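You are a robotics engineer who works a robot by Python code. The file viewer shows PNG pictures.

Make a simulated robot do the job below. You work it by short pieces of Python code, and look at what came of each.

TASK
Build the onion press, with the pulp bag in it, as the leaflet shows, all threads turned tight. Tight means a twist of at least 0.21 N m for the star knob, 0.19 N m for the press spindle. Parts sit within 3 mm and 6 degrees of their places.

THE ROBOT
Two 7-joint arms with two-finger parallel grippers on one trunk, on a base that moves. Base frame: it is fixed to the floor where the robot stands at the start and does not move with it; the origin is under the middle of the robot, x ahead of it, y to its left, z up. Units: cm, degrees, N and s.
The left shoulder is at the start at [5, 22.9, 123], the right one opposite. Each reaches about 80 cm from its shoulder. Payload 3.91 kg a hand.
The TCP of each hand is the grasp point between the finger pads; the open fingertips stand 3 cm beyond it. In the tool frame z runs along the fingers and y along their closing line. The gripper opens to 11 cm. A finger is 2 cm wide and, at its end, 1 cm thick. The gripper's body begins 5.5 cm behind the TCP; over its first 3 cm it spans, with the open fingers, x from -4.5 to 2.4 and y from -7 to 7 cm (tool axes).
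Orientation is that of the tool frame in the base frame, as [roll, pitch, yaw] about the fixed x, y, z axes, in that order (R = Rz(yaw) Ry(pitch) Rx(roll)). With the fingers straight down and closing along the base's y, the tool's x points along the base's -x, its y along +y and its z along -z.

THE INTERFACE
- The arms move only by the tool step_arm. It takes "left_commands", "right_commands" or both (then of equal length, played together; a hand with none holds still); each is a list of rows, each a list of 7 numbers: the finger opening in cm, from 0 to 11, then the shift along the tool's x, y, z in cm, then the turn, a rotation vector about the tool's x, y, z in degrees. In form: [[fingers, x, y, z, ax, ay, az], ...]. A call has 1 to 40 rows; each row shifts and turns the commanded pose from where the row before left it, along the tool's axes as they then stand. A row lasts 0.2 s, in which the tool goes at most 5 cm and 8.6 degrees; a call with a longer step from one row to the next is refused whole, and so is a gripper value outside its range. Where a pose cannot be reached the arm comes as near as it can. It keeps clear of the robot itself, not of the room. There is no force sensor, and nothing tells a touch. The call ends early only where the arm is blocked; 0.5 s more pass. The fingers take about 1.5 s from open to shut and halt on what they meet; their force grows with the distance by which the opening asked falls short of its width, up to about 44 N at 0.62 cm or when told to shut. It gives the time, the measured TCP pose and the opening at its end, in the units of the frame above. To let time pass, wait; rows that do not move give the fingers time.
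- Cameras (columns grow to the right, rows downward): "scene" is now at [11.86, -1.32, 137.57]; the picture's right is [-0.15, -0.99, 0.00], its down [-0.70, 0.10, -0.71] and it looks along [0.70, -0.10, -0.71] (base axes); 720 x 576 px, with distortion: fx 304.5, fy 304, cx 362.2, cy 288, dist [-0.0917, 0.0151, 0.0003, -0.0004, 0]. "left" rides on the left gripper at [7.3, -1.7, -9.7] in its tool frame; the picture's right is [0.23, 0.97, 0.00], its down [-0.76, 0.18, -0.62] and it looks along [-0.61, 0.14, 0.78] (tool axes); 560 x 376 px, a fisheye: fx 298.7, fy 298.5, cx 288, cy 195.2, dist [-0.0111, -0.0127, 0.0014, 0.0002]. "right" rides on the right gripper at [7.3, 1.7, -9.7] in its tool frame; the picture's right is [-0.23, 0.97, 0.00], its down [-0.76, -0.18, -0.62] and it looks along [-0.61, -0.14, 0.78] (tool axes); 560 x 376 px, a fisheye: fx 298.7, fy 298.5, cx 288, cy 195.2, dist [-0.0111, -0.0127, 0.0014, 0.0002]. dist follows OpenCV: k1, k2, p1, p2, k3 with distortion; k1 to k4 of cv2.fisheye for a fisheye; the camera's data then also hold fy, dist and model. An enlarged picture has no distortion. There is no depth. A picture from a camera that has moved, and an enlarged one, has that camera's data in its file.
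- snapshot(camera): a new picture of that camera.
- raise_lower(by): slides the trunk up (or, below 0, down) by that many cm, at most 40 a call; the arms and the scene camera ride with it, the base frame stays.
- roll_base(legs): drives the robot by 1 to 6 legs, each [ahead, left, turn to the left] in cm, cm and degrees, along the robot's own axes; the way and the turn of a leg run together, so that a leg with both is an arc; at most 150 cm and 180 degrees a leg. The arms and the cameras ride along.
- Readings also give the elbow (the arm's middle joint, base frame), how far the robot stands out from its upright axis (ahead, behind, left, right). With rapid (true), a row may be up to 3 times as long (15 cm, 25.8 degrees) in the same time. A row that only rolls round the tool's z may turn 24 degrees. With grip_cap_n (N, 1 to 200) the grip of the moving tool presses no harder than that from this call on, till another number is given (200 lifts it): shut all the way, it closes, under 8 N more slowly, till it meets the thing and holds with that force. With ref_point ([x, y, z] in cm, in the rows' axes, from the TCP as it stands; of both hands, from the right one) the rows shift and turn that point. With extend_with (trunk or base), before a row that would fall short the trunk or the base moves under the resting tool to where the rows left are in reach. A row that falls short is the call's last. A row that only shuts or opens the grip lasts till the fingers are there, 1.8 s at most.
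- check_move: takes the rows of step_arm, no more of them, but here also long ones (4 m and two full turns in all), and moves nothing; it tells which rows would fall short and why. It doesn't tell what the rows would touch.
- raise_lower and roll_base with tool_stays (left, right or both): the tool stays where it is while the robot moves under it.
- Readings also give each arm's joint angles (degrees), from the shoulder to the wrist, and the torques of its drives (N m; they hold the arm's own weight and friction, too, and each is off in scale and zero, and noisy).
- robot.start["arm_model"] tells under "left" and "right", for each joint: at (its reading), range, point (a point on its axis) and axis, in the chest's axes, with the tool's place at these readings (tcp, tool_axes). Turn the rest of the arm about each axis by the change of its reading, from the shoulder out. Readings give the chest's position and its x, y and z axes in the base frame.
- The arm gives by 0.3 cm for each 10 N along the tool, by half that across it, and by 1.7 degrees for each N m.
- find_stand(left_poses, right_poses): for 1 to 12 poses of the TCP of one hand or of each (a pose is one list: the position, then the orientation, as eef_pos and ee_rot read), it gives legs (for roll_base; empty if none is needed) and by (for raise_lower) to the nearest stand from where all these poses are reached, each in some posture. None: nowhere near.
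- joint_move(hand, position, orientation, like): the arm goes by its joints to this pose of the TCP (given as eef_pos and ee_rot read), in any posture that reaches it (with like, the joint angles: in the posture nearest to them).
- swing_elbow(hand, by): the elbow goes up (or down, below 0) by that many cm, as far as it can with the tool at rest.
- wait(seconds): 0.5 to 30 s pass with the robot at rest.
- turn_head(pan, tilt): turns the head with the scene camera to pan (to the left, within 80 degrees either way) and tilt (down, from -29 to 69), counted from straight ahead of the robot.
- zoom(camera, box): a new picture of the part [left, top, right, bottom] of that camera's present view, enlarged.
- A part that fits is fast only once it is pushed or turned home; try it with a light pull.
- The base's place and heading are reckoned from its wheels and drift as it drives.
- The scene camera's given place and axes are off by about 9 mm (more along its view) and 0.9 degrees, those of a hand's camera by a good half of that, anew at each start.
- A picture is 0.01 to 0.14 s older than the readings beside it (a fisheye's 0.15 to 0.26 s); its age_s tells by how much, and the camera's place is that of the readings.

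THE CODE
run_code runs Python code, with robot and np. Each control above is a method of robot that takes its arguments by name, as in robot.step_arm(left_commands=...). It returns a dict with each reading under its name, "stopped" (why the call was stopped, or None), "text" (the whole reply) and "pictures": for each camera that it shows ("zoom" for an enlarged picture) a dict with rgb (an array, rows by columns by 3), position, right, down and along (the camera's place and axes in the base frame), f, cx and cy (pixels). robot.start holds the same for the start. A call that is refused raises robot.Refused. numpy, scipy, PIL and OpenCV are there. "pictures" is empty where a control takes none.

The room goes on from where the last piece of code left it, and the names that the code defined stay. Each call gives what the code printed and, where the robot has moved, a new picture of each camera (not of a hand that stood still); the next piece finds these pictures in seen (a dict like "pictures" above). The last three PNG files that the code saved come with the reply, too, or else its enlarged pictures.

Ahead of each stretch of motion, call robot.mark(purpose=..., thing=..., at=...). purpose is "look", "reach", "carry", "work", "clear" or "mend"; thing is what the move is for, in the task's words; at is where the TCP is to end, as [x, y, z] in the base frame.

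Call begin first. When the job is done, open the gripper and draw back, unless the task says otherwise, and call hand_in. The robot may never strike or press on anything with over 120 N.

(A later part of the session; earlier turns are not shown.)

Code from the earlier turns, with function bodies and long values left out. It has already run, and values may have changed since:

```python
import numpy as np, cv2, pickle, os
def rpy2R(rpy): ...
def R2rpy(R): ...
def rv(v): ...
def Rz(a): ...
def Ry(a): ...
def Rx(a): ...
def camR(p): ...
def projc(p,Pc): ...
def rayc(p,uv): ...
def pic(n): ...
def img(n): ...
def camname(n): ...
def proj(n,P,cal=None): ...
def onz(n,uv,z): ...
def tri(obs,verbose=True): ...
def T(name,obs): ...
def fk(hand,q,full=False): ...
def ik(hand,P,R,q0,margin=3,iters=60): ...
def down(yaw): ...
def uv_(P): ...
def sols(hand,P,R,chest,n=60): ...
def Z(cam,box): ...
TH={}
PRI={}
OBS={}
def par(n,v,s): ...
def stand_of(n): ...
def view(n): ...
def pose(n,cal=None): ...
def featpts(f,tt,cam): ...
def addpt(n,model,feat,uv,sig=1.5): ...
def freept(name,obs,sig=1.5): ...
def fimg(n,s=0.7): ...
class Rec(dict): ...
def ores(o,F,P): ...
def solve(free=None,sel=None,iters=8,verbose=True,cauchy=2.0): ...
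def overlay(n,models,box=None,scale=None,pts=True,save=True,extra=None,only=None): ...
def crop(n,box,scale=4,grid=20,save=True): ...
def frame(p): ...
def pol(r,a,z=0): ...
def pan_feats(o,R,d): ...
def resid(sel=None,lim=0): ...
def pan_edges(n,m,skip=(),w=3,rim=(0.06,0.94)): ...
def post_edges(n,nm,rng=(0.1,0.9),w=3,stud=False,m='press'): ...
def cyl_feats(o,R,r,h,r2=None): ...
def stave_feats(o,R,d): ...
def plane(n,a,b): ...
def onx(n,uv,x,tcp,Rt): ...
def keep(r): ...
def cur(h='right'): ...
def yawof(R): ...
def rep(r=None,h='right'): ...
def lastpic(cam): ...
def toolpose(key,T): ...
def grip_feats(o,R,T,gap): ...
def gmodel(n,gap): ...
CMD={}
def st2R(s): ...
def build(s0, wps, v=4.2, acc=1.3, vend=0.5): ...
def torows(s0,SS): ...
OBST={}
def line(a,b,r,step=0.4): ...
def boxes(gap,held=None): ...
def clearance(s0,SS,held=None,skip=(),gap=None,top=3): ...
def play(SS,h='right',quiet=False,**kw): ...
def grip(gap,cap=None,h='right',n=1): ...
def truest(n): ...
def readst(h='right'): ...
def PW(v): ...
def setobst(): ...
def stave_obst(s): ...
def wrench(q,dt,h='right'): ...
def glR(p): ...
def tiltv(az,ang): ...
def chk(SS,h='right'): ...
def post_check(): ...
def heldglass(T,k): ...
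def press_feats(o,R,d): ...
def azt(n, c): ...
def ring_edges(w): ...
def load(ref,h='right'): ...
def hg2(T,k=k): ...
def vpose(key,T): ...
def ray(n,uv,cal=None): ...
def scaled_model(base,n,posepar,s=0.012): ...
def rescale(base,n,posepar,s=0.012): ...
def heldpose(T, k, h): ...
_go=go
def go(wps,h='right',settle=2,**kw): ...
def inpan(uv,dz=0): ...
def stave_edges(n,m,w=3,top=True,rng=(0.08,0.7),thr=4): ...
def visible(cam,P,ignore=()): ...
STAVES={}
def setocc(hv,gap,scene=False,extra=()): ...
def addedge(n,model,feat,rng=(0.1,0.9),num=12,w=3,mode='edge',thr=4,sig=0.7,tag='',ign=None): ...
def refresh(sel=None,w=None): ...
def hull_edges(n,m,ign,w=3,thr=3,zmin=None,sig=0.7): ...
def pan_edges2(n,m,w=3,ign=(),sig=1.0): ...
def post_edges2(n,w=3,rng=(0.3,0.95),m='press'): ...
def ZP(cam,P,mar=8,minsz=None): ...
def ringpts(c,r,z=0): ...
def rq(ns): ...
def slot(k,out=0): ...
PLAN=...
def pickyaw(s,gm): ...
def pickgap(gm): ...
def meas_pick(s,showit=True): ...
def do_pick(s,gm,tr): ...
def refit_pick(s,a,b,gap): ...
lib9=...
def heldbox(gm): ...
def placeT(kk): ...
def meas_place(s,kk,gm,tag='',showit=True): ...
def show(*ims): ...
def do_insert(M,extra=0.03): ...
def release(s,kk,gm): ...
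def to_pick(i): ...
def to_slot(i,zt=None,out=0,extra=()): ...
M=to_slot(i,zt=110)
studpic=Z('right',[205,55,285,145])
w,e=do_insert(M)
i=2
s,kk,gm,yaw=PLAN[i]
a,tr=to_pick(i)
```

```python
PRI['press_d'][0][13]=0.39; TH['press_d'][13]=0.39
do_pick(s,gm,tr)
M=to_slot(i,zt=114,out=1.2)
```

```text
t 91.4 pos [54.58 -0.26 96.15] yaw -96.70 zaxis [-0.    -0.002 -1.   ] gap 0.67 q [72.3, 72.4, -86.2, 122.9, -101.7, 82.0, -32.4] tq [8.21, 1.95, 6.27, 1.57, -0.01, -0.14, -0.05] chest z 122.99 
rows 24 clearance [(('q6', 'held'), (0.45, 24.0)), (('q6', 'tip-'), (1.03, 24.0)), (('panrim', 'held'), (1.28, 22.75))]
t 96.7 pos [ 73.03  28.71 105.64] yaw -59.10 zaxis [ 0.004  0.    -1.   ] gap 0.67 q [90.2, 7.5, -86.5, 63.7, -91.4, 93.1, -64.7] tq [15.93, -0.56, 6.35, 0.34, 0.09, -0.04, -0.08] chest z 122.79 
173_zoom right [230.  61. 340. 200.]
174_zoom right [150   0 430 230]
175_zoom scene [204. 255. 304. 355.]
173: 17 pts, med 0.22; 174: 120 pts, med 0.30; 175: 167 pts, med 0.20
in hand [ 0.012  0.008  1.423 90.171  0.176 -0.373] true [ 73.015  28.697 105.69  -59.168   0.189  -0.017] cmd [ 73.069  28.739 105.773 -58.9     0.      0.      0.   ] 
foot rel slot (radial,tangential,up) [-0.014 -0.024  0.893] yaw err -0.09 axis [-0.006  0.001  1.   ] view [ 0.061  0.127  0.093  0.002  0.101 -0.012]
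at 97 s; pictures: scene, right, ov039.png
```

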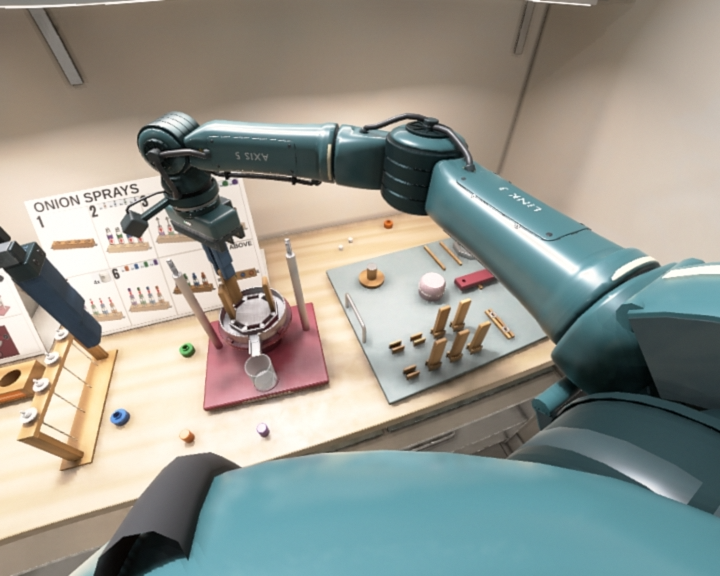

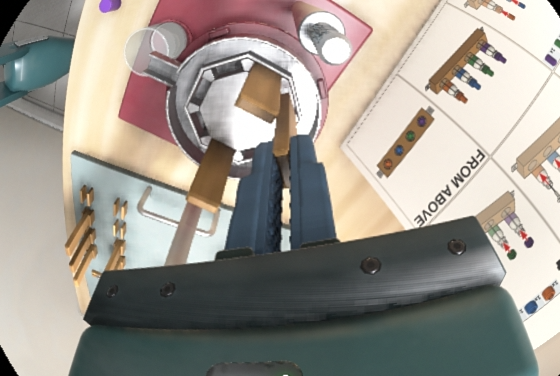

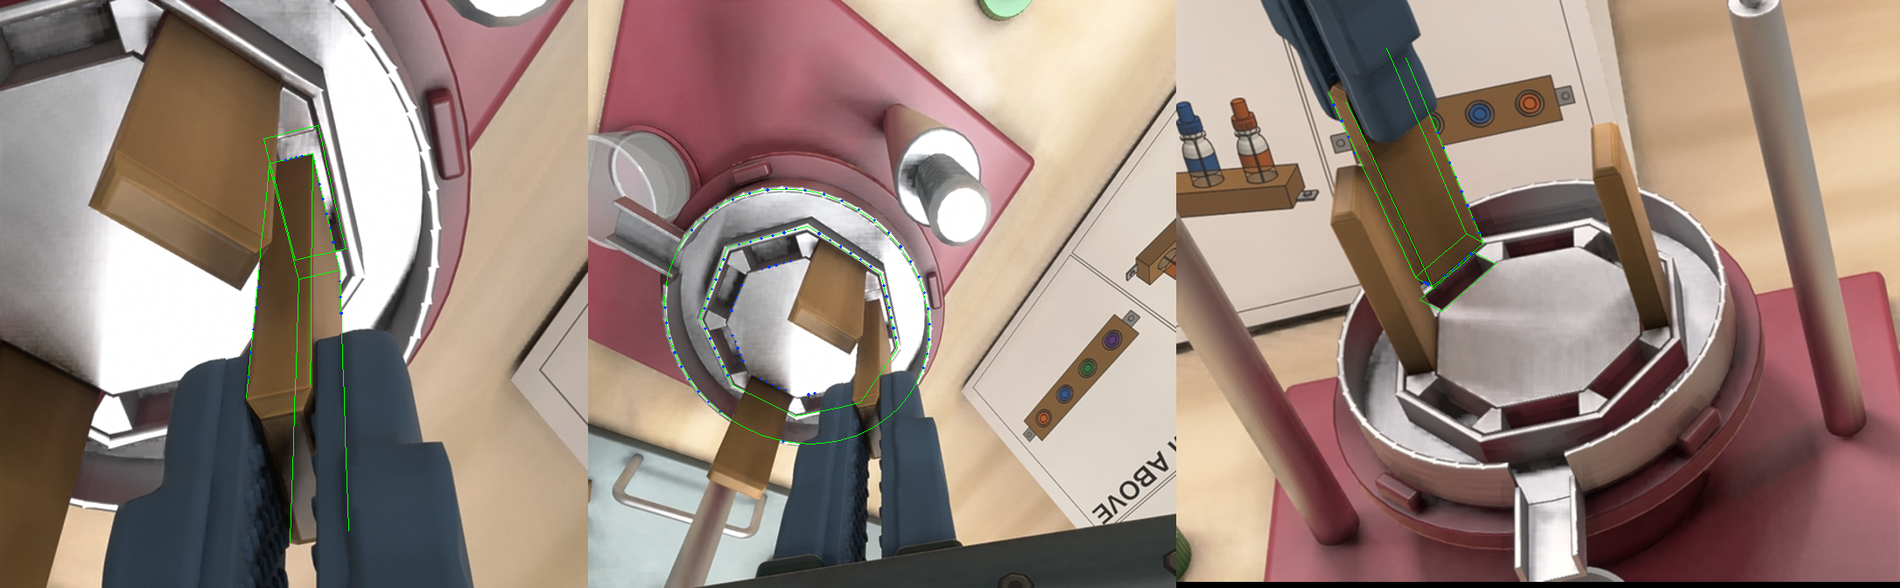

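```python
def cycle(inext,zt=114,out=1.2):
    global s,kk,gm,yaw,M,i
    w,e=do_insert(M)
    assert abs(w[2])<8 and abs(e[2])<0.3
    release(s,kk,gm)
    i=inext; s,kk,gm,yaw=PLAN[i]; old=TH['s'+s].copy()
    a,tr=to_pick(i)
    n=sum(len(o['q']) for k,o in OBS.items() if k[0]==a and k[1]=='s'+s)
    assert n>=18 and np.linalg.norm(TH['s'+s][:3]-old[:3])<0.2 and np.abs(TH[view(a)][:3]).max()<0.3,'check the stave'
    do_pick(s,gm,tr)
    M=to_slot(i,zt=zt,out=out)
cycle(3)
```

```text
t 98.1 pos [ 73.08  28.7  103.47] yaw -59.10 zaxis [ 0.002 -0.001 -1.   ] gap 0.67 q [88.3, 7.5, -87.6, 63.8, -92.5, 91.1, -64.8] tq [15.45, -0.26, 6.15, 0.77, -0.01, -0.17, -0.03] chest z 122.8 
load [ 3.7  2.1  1.2 -0.5  0.8  0.1] err [ 0.012 -0.066 -0.08 ]
t 98.6 pos [ 73.07  28.7  103.46] yaw -58.80 zaxis [ 0.002  0.001 -1.   ] gap 1.66 q [88.3, 7.5, -87.6, 63.8, -92.5, 91.1, -65.1] tq [15.83, -0.14, 6.36, 0.86, 0.01, -0.14, -0.02] chest z 122.79 
rows 20 clearance [(('q5', 'tip-'), (0.38, 0.0)), (('q5', 'tip+'), (0.41, 0.0)), (('q6', 'tip-'), (0.58, 0.0))]
t 103.4 pos [48.59  0.48 99.15] yaw -96.40 zaxis [-0.002  0.002 -1.   ] gap 2.58 q [79.5, 80.9, -90.1, 136.9, -98.8, 84.0, -27.2] tq [6.37, 0.77, 5.54, 1.59, 0.05, -0.1, -0.03] chest z 122.81 
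180_zoom right [243.  67. 333. 177.]
181_zoom scene [388. 300. 488. 400.]
180: 36 pts, med 0.31; 181: 37 pts, med 0.10
stave [48.602  0.486 94.673 -6.495 -0.115  0.012] moved [-0.01  -0.003 -0.016  0.656  0.102 -0.284] dims [0.777 2.191 8.406 0.164] 
true [ 48.451   0.393  99.058 -96.456   0.131   0.063] cmd [ 48.613   0.49   99.189 -96.6     0.      0.      2.6  ] view [ 0.018  0.086 -0.079  0.069  0.056  0.017]
t 105.8 pos [48.82  0.51 96.02] yaw -96.90 zaxis [-0.002  0.002 -1.   ] gap 0.68 q [75.4, 79.4, -92.6, 135.1, -104.0, 80.0, -26.3] tq [6.2, 1.81, 5.35, 1.93, 0.0, -0.15, -0.06] chest z 122.81 
rows 24 clearance [(('q5', 'held'), (0.45, 24.0)), (('q5', 'tip-'), (1.03, 24.0)), (('panrim', 'held'), (1.28, 22.75))]
t 111.1 pos [ 73.5   26.03 105.59] yaw -103.90 zaxis [-0.001 -0.003 -1.   ] gap 0.68 q [90.3, 11.4, -87.0, 66.1, -91.1, 93.0, -21.6] tq [15.98, -0.15, 6.73, 0.34, 0.08, -0.07, -0.1] chest z 122.92 
185_zoom right [230.  61. 340. 200.]
186_zoom right [150   0 430 230]
187_zoom scene [203. 249. 303. 349.]
185: 14 pts, med 0.14; 186: 98 pts, med 0.20; 187: 160 pts, med 0.19
in hand [-0.077 -0.007  1.393 90.357  0.     0.   ] true [  73.354   26.039  105.687 -103.895   -0.19     0.014] cmd [  73.483   25.999  105.772 -103.9      0.       0.       0.   ] 
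foot rel slot (radial,tangential,up) [-0.136 -0.101  0.922] yaw err 0.37 axis [0.    0.003 1.   ] view [-0.048  0.093 -0.026  0.035  0.027 -0.029]
at 111 s; pictures: scene, right, ov040.png, ov041.png
```

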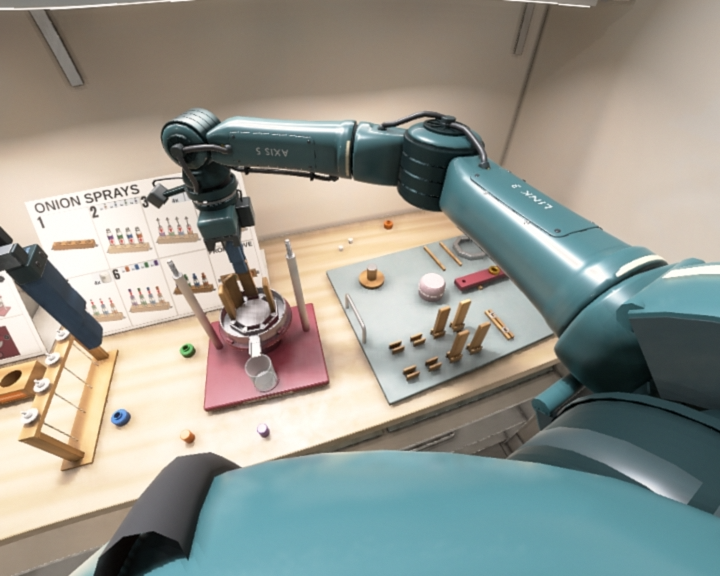

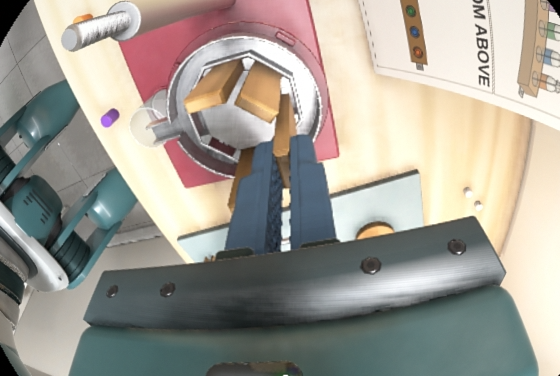

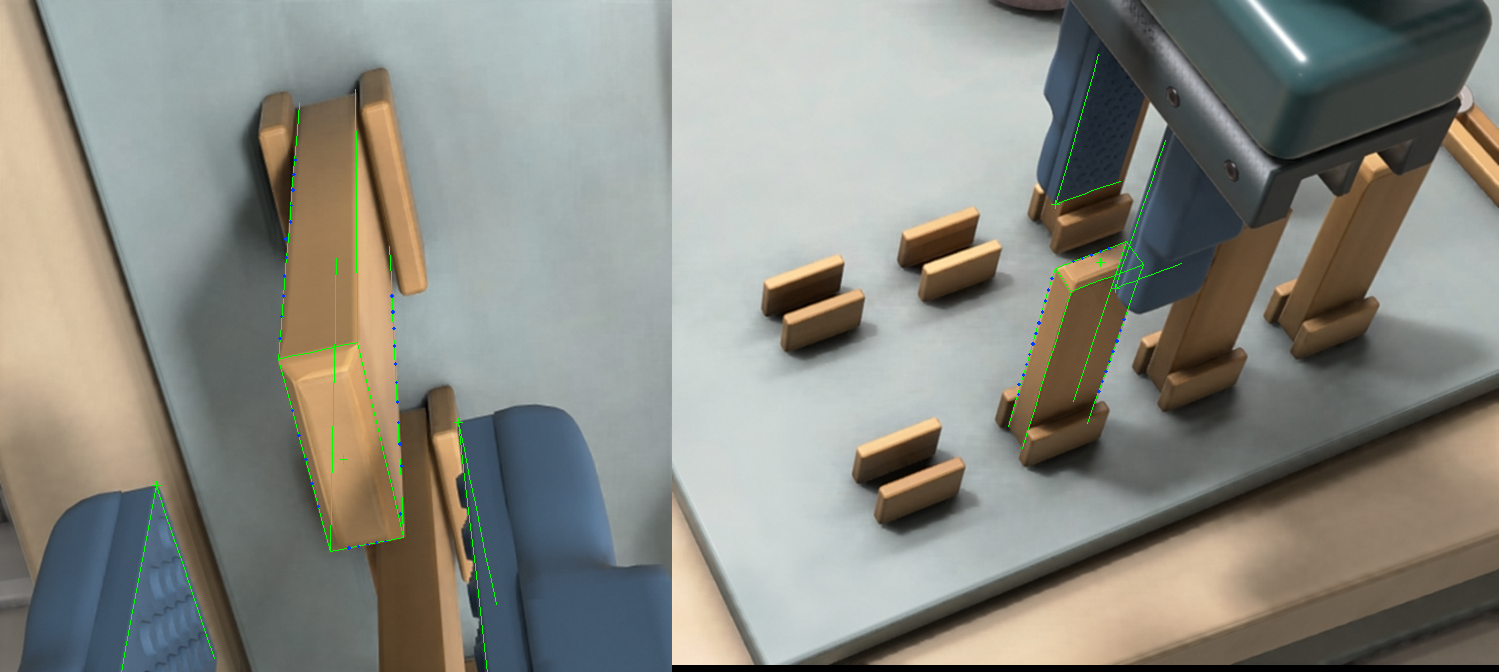

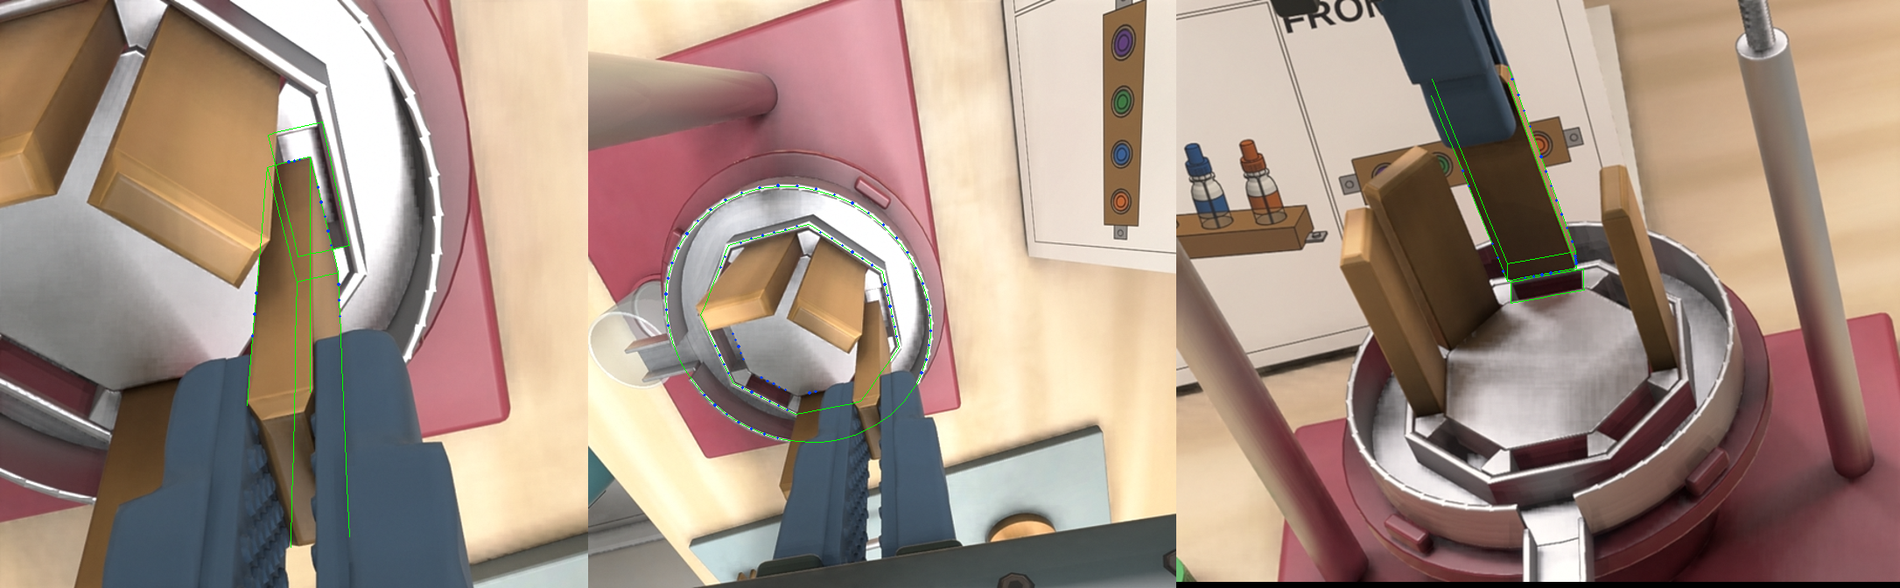

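```python
_go2=go
def go(wps,h='right',**kw):
    if kw.get('check',True) and not kw.get('dry'):
        SS=_go(wps,h,dry=True,check=False,v=kw.get('v',4.2))
        t=robot.check_move(**{h+'_commands':torows(CMD[h],SS[:40])})['text']
        if 'every row is in reach' not in t: raise RuntimeError(t)
    return _go2(wps,h,**kw)
cycle(4)
```

```text
t 112.4 pos [ 73.67  26.05 103.4 ] yaw -104.20 zaxis [ 0. -0. -1.] gap 0.68 q [88.3, 11.1, -88.0, 65.4, -92.2, 91.0, -21.5] tq [15.74, -0.14, 6.18, 0.63, -0.05, -0.18, -0.06] chest z 122.93 
load [2.  0.7 1.1 0.  0.6 0. ] err [ 0.031 -0.015 -0.12 ]
t 113.0 pos [ 73.67  26.05 103.4 ] yaw -104.20 zaxis [-0.    -0.002 -1.   ] gap 1.67 q [88.3, 11.1, -88.0, 65.5, -92.2, 91.0, -21.5] tq [15.95, 0.17, 6.47, 0.87, 0.01, -0.16, -0.05] chest z 122.92 
rows 21 clearance [(('q4', 'tip-'), (0.26, 1.0)), (('q5', 'tip-'), (0.46, 0.0)), (('q4', 'tip+'), (0.53, 0.0))]
t 117.9 pos [53.9  -4.84 99.04] yaw -96.90 zaxis [-0.    -0.002 -1.   ] gap 2.55 q [76.7, 80.7, -86.4, 122.5, -97.2, 83.2, -41.0] tq [7.45, 1.21, 6.41, 1.4, 0.07, -0.11, -0.02] chest z 123.31 
193_zoom right [244.  66. 334. 177.]
194_zoom scene [392. 269. 492. 369.]
193: 34 pts, med 0.27; 194: 116 pts, med 0.21
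stave [54.04  -4.868 94.662 -6.119 -0.078 -0.064] moved [-0.005  0.     0.048  0.688  0.07  -0.009] dims [0.778 2.191 8.406 0.165] 
true [ 53.841  -4.884  99.059 -96.985  -0.195  -0.063] cmd [ 54.046  -4.869  99.114 -96.6     0.      0.      2.6  ] view [ 0.002  0.061 -0.062  0.052  0.056  0.024]
t 120.2 pos [54.2  -4.9  95.97] yaw -96.40 zaxis [-0.    -0.004 -1.   ] gap 0.66 q [73.2, 79.1, -88.3, 120.5, -100.5, 79.1, -41.3] tq [7.27, 1.97, 6.52, 1.29, -0.07, -0.2, -0.06] chest z 123.31 
rows 24 clearance [(('q2', 'held'), (0.45, 24.0)), (('q4', 'held'), (0.45, 24.0)), (('q2', 'tip-'), (1.03, 24.0))]
t 125.6 pos [ 71.91  23.66 105.7 ] yaw -148.80 zaxis [ 0.003 -0.002 -1.   ] gap 0.66 q [92.4, 17.2, -90.0, 74.5, -88.1, 91.2, 26.0] tq [15.31, 0.04, 6.91, 0.05, 0.05, -0.1, -0.11] chest z 122.8 
199_zoom right [230.  61. 340. 200.]
200_zoom right [150   0 430 230]
201_zoom scene [203. 250. 303. 350.]
199: 14 pts, med 0.14; 200: 91 pts, med 0.52; 201: 141 pts, med 0.24
in hand [-0.037 -0.001  1.332 90.686 -0.048  0.254] true [  71.725   23.832  105.755 -148.881    0.045   -0.146] cmd [  71.838   23.769  105.773 -148.9      0.       0.       0.   ] 
foot rel slot (radial,tangential,up) [-0.115 -0.039  1.05 ] yaw err 0.71 axis [-0.006 -0.004  1.   ] view [ 0.041 -0.018 -0.025  0.052 -0.047 -0.016]
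at 126 s; pictures: scene, right, ov042.png, ov043.png
```

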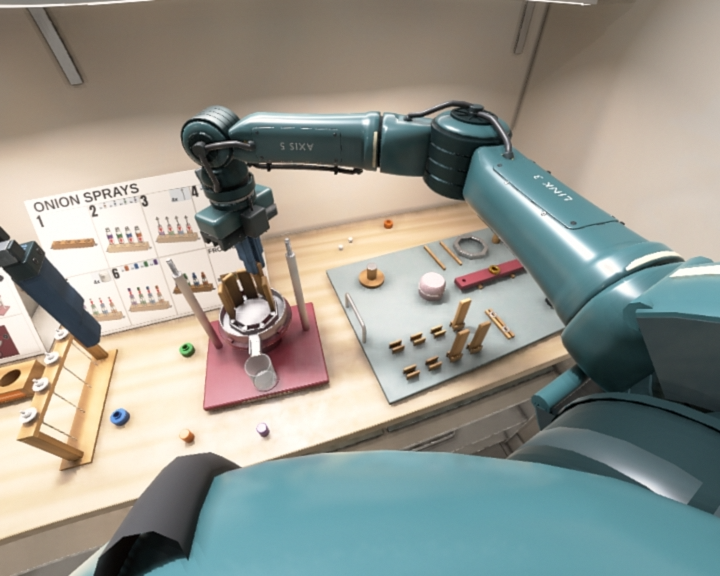

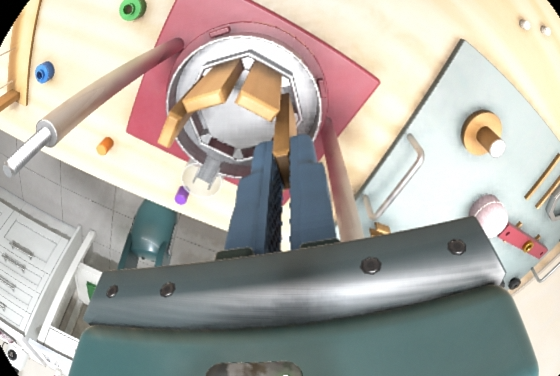

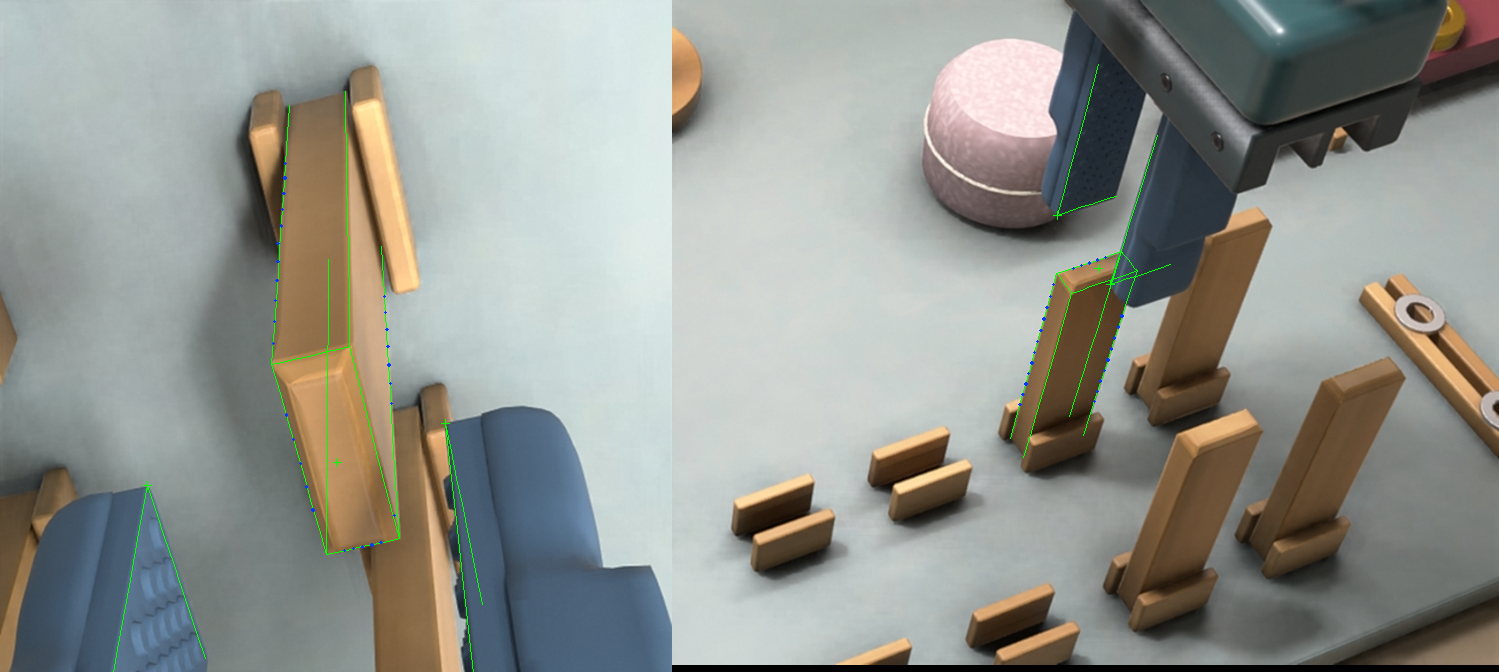

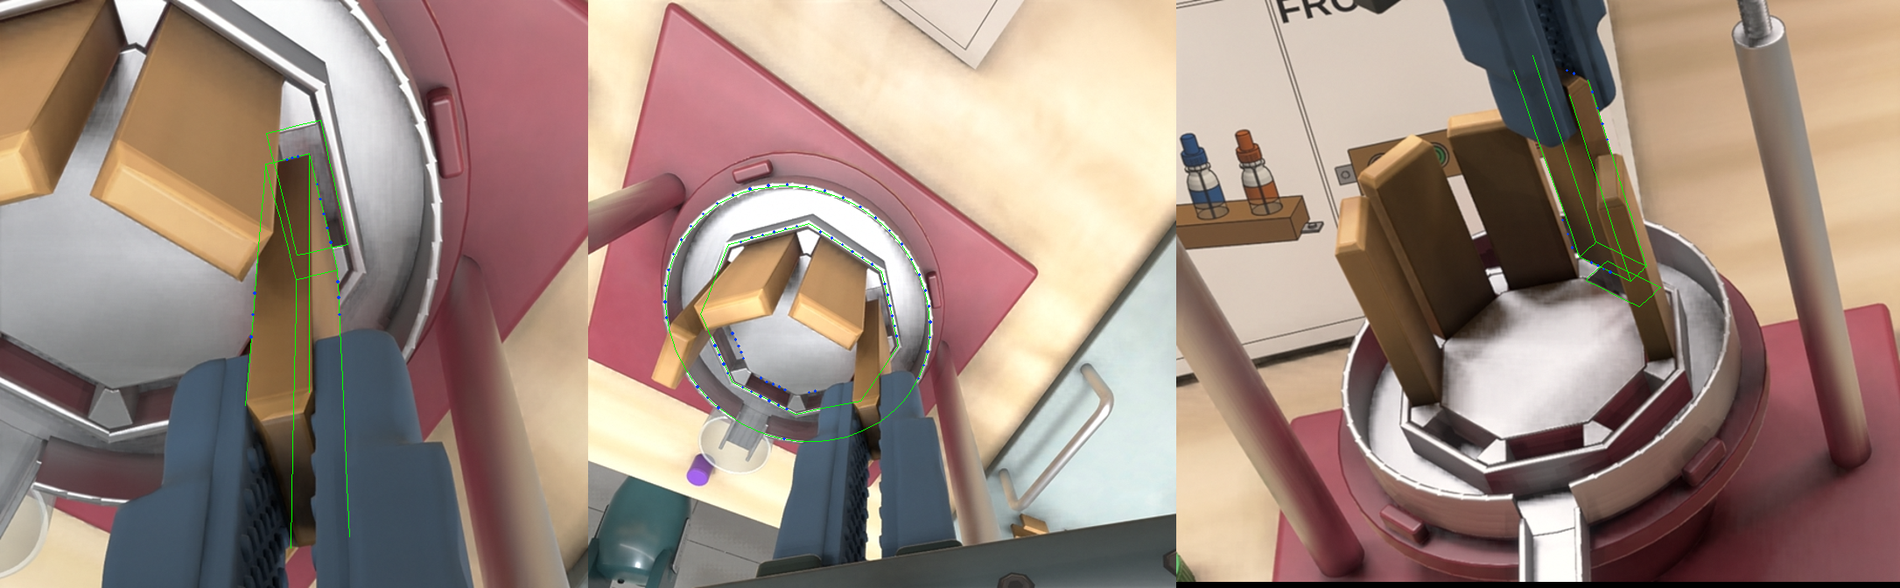

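```python
def pan_check(ns):
    old=TH['pan1'].copy(); sv=PRI['pan1']; PRI['pan1']=(old.copy(),np.array([.1,.1,.01,1,.05,.05])); vs={view(n) for n in ns}; keepv={v:TH[v].copy() for v in vs}
    solve(free=lambda k:k=='pan1' or k in vs,sel=lambda q:q[0] in ns,verbose=False,iters=5); d=TH['pan1']-old; print('pan shift',d); rq(ns)
    TH['pan1'][:]=old; PRI['pan1']=sv
    for v in vs: TH[v][:]=keepv[v]
    return d
d=pan_check(['200_zoom','201_zoom'])
assert np.abs(d[:2]).max()<0.05 and abs(d[3])<0.7
cycle(5,zt=109.5,out=1.5)
```

```text
pan shift [ 0.04  -0.006  0.001  0.221  0.001  0.024]
200: 91 pts, med 0.34; 201: 141 pts, med 0.27
t 127.1 pos [ 72.    23.76 103.39] yaw -149.70 zaxis [ 0.004  0.    -1.   ] gap 0.66 q [90.3, 17.4, -91.1, 74.6, -89.6, 89.0, 26.6] tq [14.13, -0.4, 5.84, 0.12, -0.11, -0.12, -0.05] chest z 122.8 
load [-0.3 -1.1  2.9  0.4  0.1  0.1] err [ 0.069  0.069 -0.002]
t 128.0 pos [ 71.97  23.56 103.27] yaw -149.70 zaxis [ 0.004  0.    -1.   ] gap 1.69 q [90.2, 17.4, -91.1, 74.6, -89.7, 88.9, 26.6] tq [15.47, -0.17, 6.87, 0.15, 0.01, -0.12, -0.11] chest z 122.8 
rows 20 clearance [(('q3', 'tip-'), (0.28, 1.25)), (('q3', 'tip+'), (0.5, 0.0)), (('q4', 'tip-'), (0.52, 0.0))]
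t 132.5 pos [48.03 -4.14 99.04] yaw -96.60 zaxis [-0.    -0.002 -1.   ] gap 2.57 q [80.5, 89.6, -91.1, 134.7, -97.7, 82.6, -37.9] tq [5.45, 0.95, 5.86, 1.31, 0.04, -0.07, -0.01] chest z 122.63 
207_zoom right [243.  67. 333. 178.]
208_zoom scene [410. 292. 510. 392.]
207: 37 pts, med 0.26; 208: 40 pts, med 0.12
stave [48.069 -4.18  94.688 -6.492 -0.098 -0.   ] moved [-0.012 -0.003 -0.003  0.085  0.086 -0.168] dims [0.779 2.191 8.405 0.165] 
true [ 47.959  -4.215  99.035 -96.533  -0.082   0.115] cmd [ 48.081  -4.178  99.191 -96.6     0.      0.      2.6  ] view [ 0.035 -0.049  0.01  -0.007  0.014  0.032]
t 134.9 pos [48.27 -4.31 96.13] yaw -96.60 zaxis [ 0.001 -0.004 -1.   ] gap 0.66 q [76.6, 88.0, -93.7, 133.1, -102.4, 78.0, -37.1] tq [5.02, 1.89, 5.47, 1.68, 0.01, -0.13, -0.07] chest z 122.63 
rows 22 clearance [(('q6', 'held'), (0.45, 22.0)), (('q6', 'tip+'), (1.03, 22.0)), (('panrim', 'held'), (1.13, 20.25))]
t 139.8 pos [ 68.19  29.88 105.78] yaw -148.80 zaxis [-0.001 -0.002 -1.   ] gap 0.66 q [91.5, 10.8, -89.4, 77.8, -88.9, 91.3, 35.8] tq [14.92, -0.37, 6.87, 0.43, -0.03, -0.12, -0.05] chest z 123.26 
213_zoom right [230.  61. 340. 200.]
214_zoom right [150   0 430 230]
215_zoom scene [203. 262. 303. 362.]
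213: 7 pts, med 0.15; 214: 118 pts, med 0.41; 215: 152 pts, med 0.32
in hand [-0.135 -0.016  1.385 91.456 -0.169  0.213] true [  67.999   29.975  105.777 -148.888   -0.244    0.066] cmd [  68.099   29.969  105.772 -148.9      0.       0.       0.   ] 
foot rel slot (radial,tangential,up) [0.067 0.217 1.021] yaw err 1.47 axis [-0.001 -0.     1.   ] view [-0.019 -0.008  0.099 -0.067  0.088 -0.02 ]
at 140 s; pictures: scene, right, ov044.png, ov045.png
```

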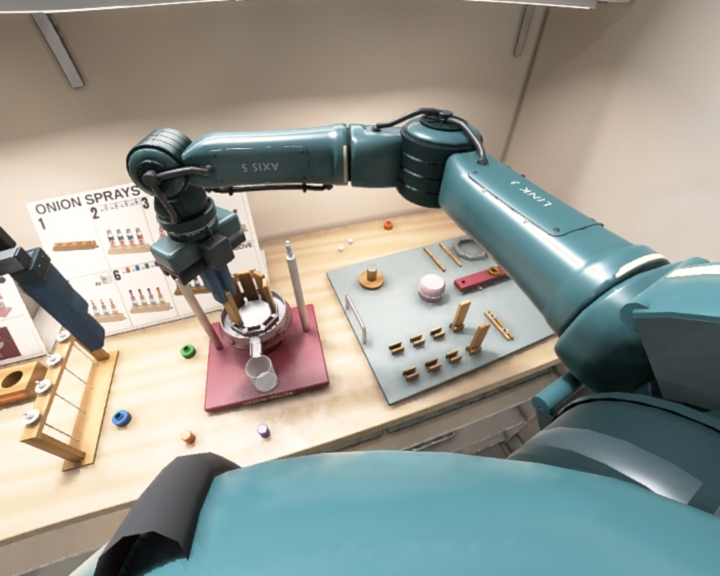

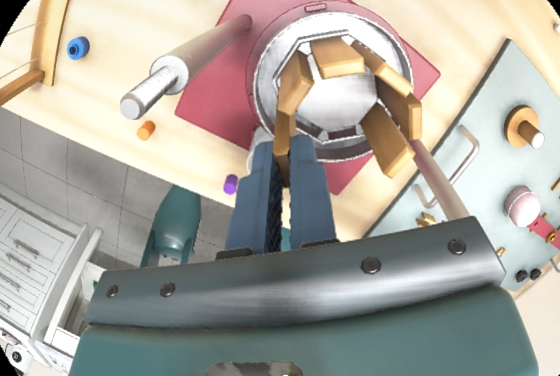

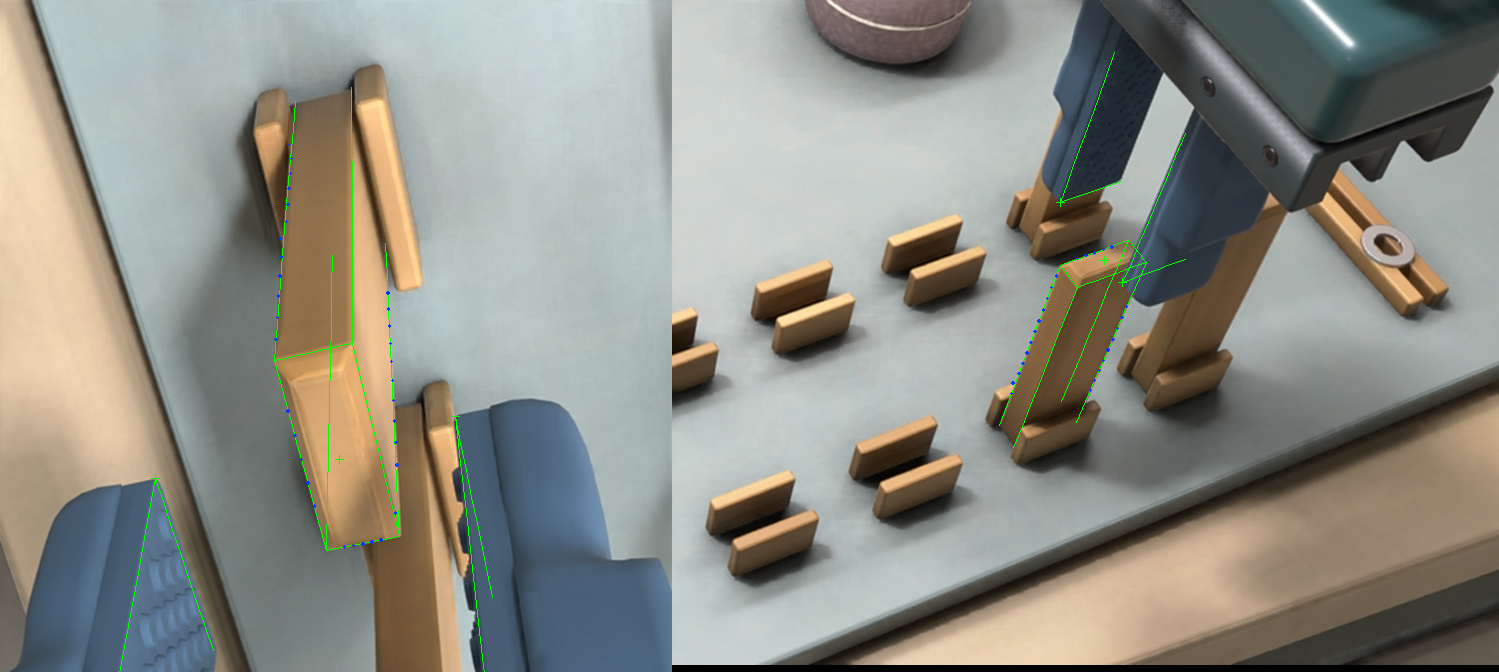

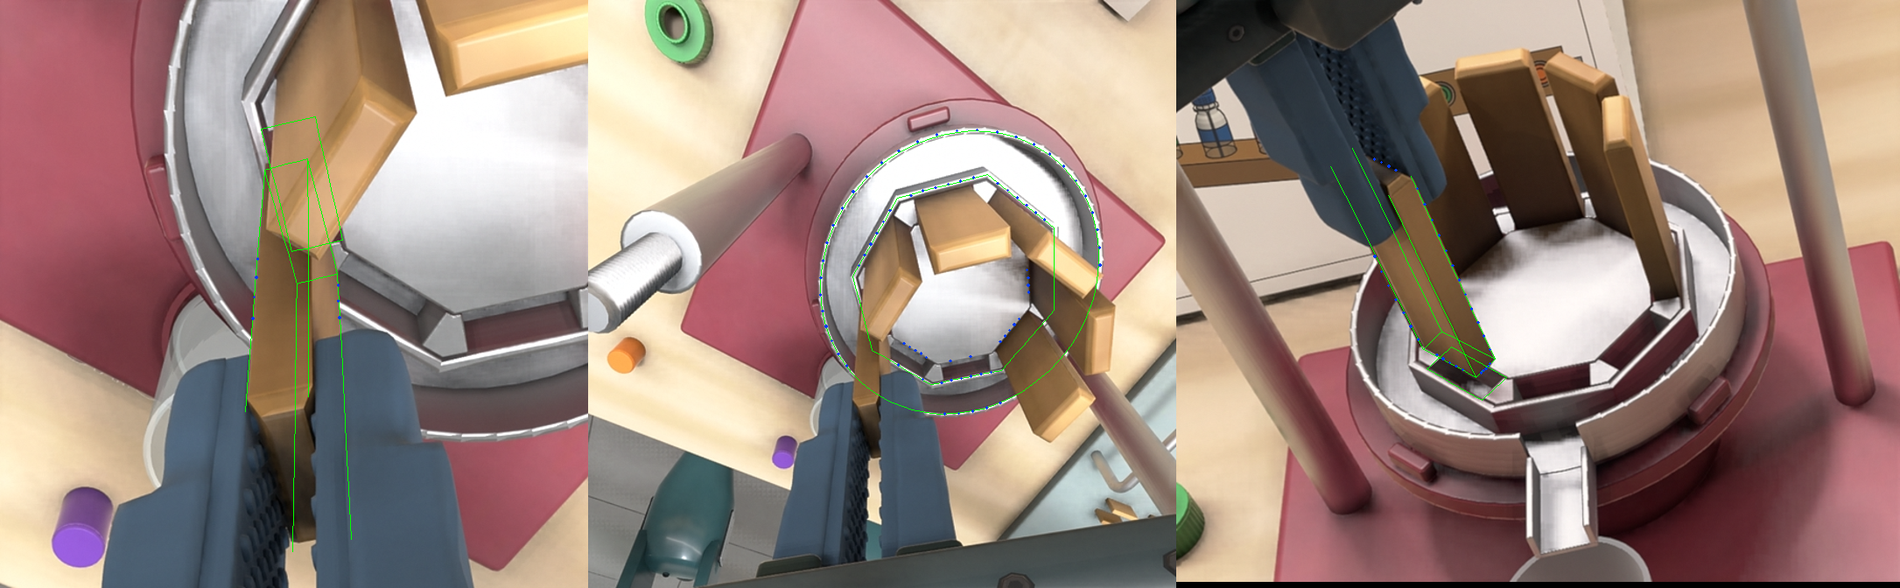

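```python
def update_pan(ns):
    PRI['pan1']=(TH['pan1'].copy(),np.array([.1,.1,.01,1,.05,.05])); vs={view(n) for n in ns}
    solve(free=lambda k:k=='pan1' or k in vs,sel=lambda q:q[0] in ns,verbose=False,iters=5); print(TH['pan1']); rq(ns)
update_pan(['200_zoom','201_zoom','214_zoom','215_zoom'])
def result(s,kk,a):
    P,th=slot(kk); h='h_'+s; o,Rs=heldpose(TH,view(a),h); bot=o-Rs[:,2]*TH['stave_d'][2]; e=(bot-P)@Rz(th); dy=(np.degrees(np.arctan2(Rs[1,0],Rs[0,0]))-th+90)%180-90
    print('in hand',TH[h],'foot',e,'yaw',dy,truest(a)); return dict(a=a,bot=bot,e=e,dy=dy,ax=Rs[:,2],P=P,th=th,o=o)
PRI['h_'+s][1][3:]=[.15,.3,.3]
ns=['213_zoom','214_zoom','215_zoom']
solve(free=lambda k:k in(view(213),view(215),'h_'+s),sel=lambda q:q[0] in ns,verbose=False); M=result(s,kk,213); resid(lambda k:k[1]=='mh_'+s)
show(overlay(213,['mh_'+s],box=(190,300,350,550),scale=3.5,save=False),overlay(199,['mh_B2'],box=(190,300,350,550),scale=3.5,save=False),overlay(215,['mh_'+s],box=(200,150,440,500),scale=2.5,save=False))
```

```text
[ 70.002  26.866  94.966 166.361  -0.023  -0.096]
200: 91 pts, med 0.38; 201: 141 pts, med 0.24; 214: 118 pts, med 0.25; 215: 152 pts, med 0.27
in hand [-0.041 -0.018  1.372 90.201  0.001 -0.204] foot [0.048 0.187 1.003] yaw -0.08579264241996043 [  68.01    29.961  105.746 -148.927   -0.222    0.036]
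('213_zoom', 'mh_F2', 'vpm') (3, np.float64(0.19), np.float64(0.22))
('213_zoom', 'mh_F2', 'vmp') (4, np.float64(-0.41), np.float64(0.14))
('215_zoom', 'mh_F2', 'vpm') (12, np.float64(-1.85), np.float64(1.0))
('215_zoom', 'mh_F2', 'txp') (4, np.float64(0.11), np.float64(0.16))
('215_zoom', 'mh_F2', 'vmp') (7, np.float64(1.76), np.float64(0.66))
('215_zoom', 'mh_F2', 'bxm') (5, np.float64(0.26), np.float64(0.24))
('215_zoom', 'mh_F2', 'bym') (5, np.float64(0.43), np.float64(0.36))
at 140 s; pictures: ov046.png
```

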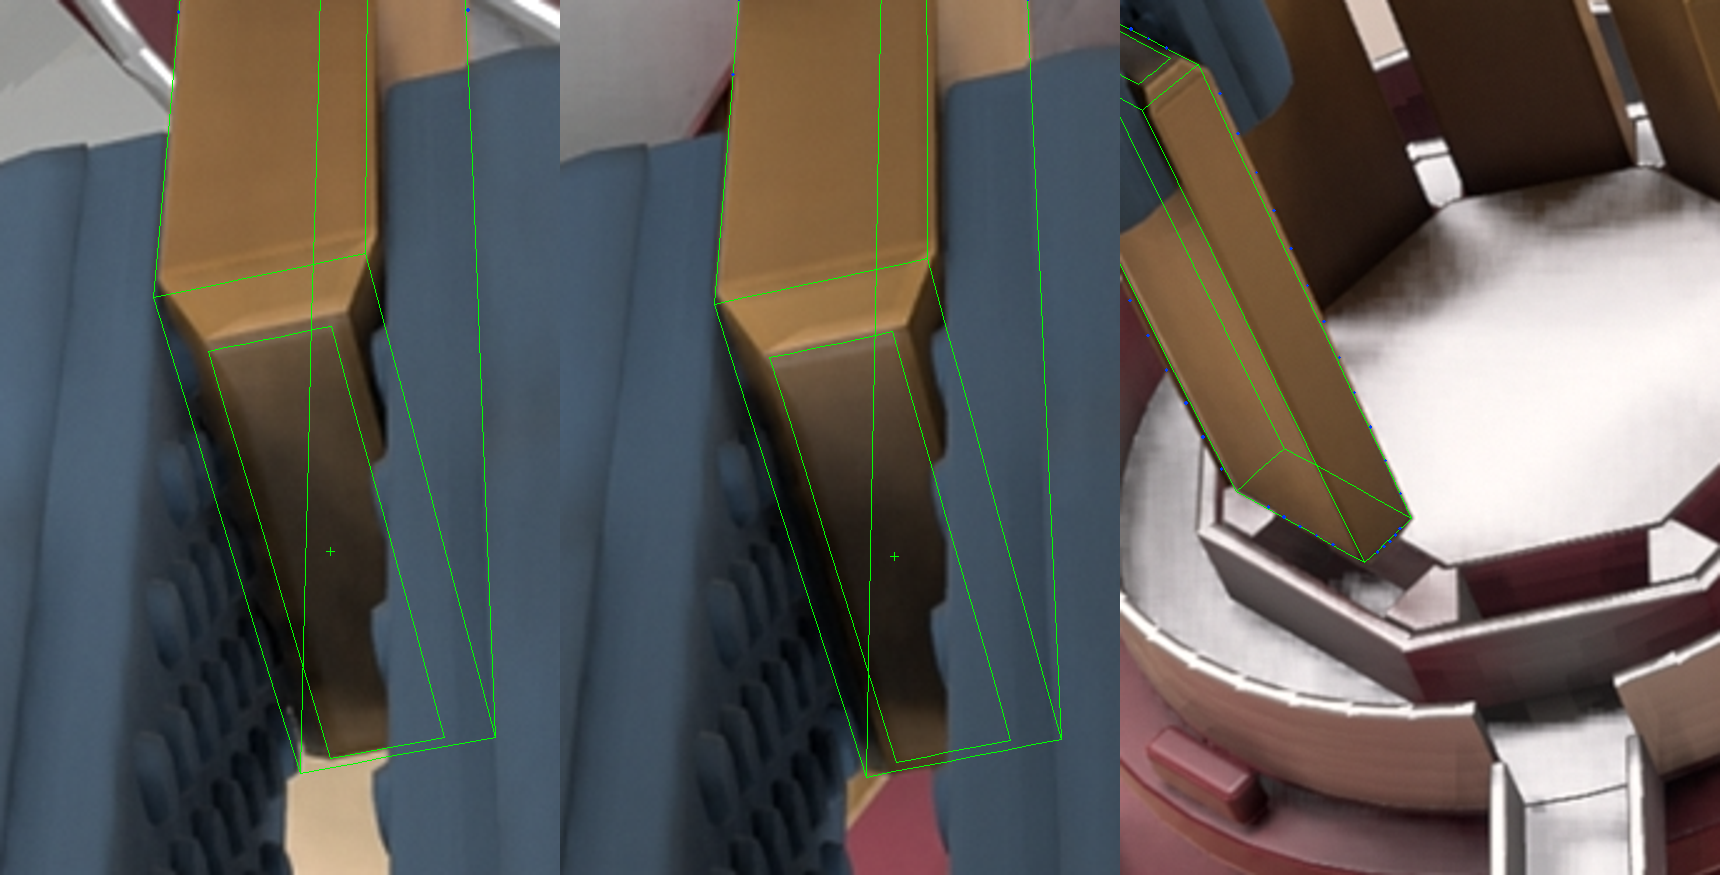

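```python
exec(lib9.replace("[.08,.03,.08,.7,.4,.5]","[.06,.03,.08,.15,.3,.3]").replace("for w in (8,4,3):","for w in (8,4,3):"))
M['bot']=M['bot']-Rz(M['th'])@[0,0.02,0]
cycle(6,zt=109.5,out=1.5)
```

```text
t 141.1 pos [ 68.42  30.03 103.53] yaw -148.90 zaxis [ 0.001 -0.002 -1.   ] gap 0.66 q [89.5, 10.4, -90.6, 77.0, -90.4, 89.3, 35.3] tq [13.23, -0.63, 5.65, 0.46, -0.08, -0.24, -0.08] chest z 123.27 
load [-0.3 -0.7  4.1  0.1  0.  -0. ] err [0.153 0.016 0.091]
t 141.7 pos [ 68.37  29.93 103.28] yaw -148.90 zaxis [-0.001 -0.002 -1.   ] gap 1.65 q [89.3, 10.4, -90.8, 77.1, -90.5, 89.2, 35.4] tq [15.01, 0.28, 7.0, 0.83, -0.03, -0.16, -0.03] chest z 123.25 
rows 21 clearance [(('q7', 'tip-'), (0.37, 1.0)), (('q7', 'tip+'), (0.43, 1.25)), (('q6', 'tip+'), (0.47, 1.25))]
t 146.4 pos [53.48 -9.62 98.96] yaw -96.80 zaxis [ 0.     0.002 -1.   ] gap 2.6 q [78.1, 86.7, -88.6, 118.9, -95.7, 81.1, -50.7] tq [6.7, 2.22, 6.72, 1.3, 0.04, -0.1, -0.01] chest z 123.49 
221_zoom right [242.  66. 332. 177.]
222_zoom scene [411. 263. 511. 363.]
221: 33 pts, med 0.16; 222: 59 pts, med 0.18
stave [53.513 -9.542 94.665 -6.37  -0.096 -0.048] moved [ 0.005 -0.01   0.033  0.207  0.324  0.139] dims [0.78  2.192 8.406 0.166] 
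true [ 53.359  -9.607  98.888 -96.771   0.026  -0.058] cmd [ 53.509  -9.531  99.132 -96.6     0.      0.      2.6  ] view [0.005 0.01  0.024 0.018 0.029 0.014]
t 148.7 pos [53.67 -9.57 96.14] yaw -96.20 zaxis [-0.  0. -1.] gap 0.69 q [74.9, 85.2, -90.5, 117.2, -98.3, 76.8, -50.9] tq [6.67, 2.19, 6.53, 1.28, 0.02, -0.13, -0.05] chest z 123.49 
rows 22 clearance [(('q7', 'held'), (0.45, 22.0)), (('q7', 'tip+'), (1.03, 22.0)), (('panrim', 'held'), (1.15, 20.25))]
t 153.6 pos [ 66.55  27.65 105.59] yaw -103.90 zaxis [ 0.003 -0.003 -1.   ] gap 0.67 q [87.3, 15.8, -85.4, 85.4, -93.1, 93.6, -6.9] tq [14.85, -0.42, 7.21, 1.07, -0.04, -0.14, -0.02] chest z 124.06 
227_zoom right [230.  61. 340. 200.]
228_zoom right [150   0 430 230]
229_zoom scene [203. 265. 303. 365.]
227: 9 pts, med 0.18; 228: 84 pts, med 0.36; 229: 142 pts, med 0.31
in hand [-0.017  0.002  1.49  90.021 -0.002  0.182] true [  66.449   27.665  105.555 -103.86    -0.113   -0.185] cmd [  66.485   27.72   105.772 -103.9      0.       0.       0.   ] 
foot rel slot (radial,tangential,up) [-0.016  0.064  0.693] yaw err -0.20 axis [-0.004 -0.001  1.   ] view [-0.05   0.008  0.063 -0.028  0.031 -0.034]
at 154 s; pictures: scene, right, ov047.png, ov048.png
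```

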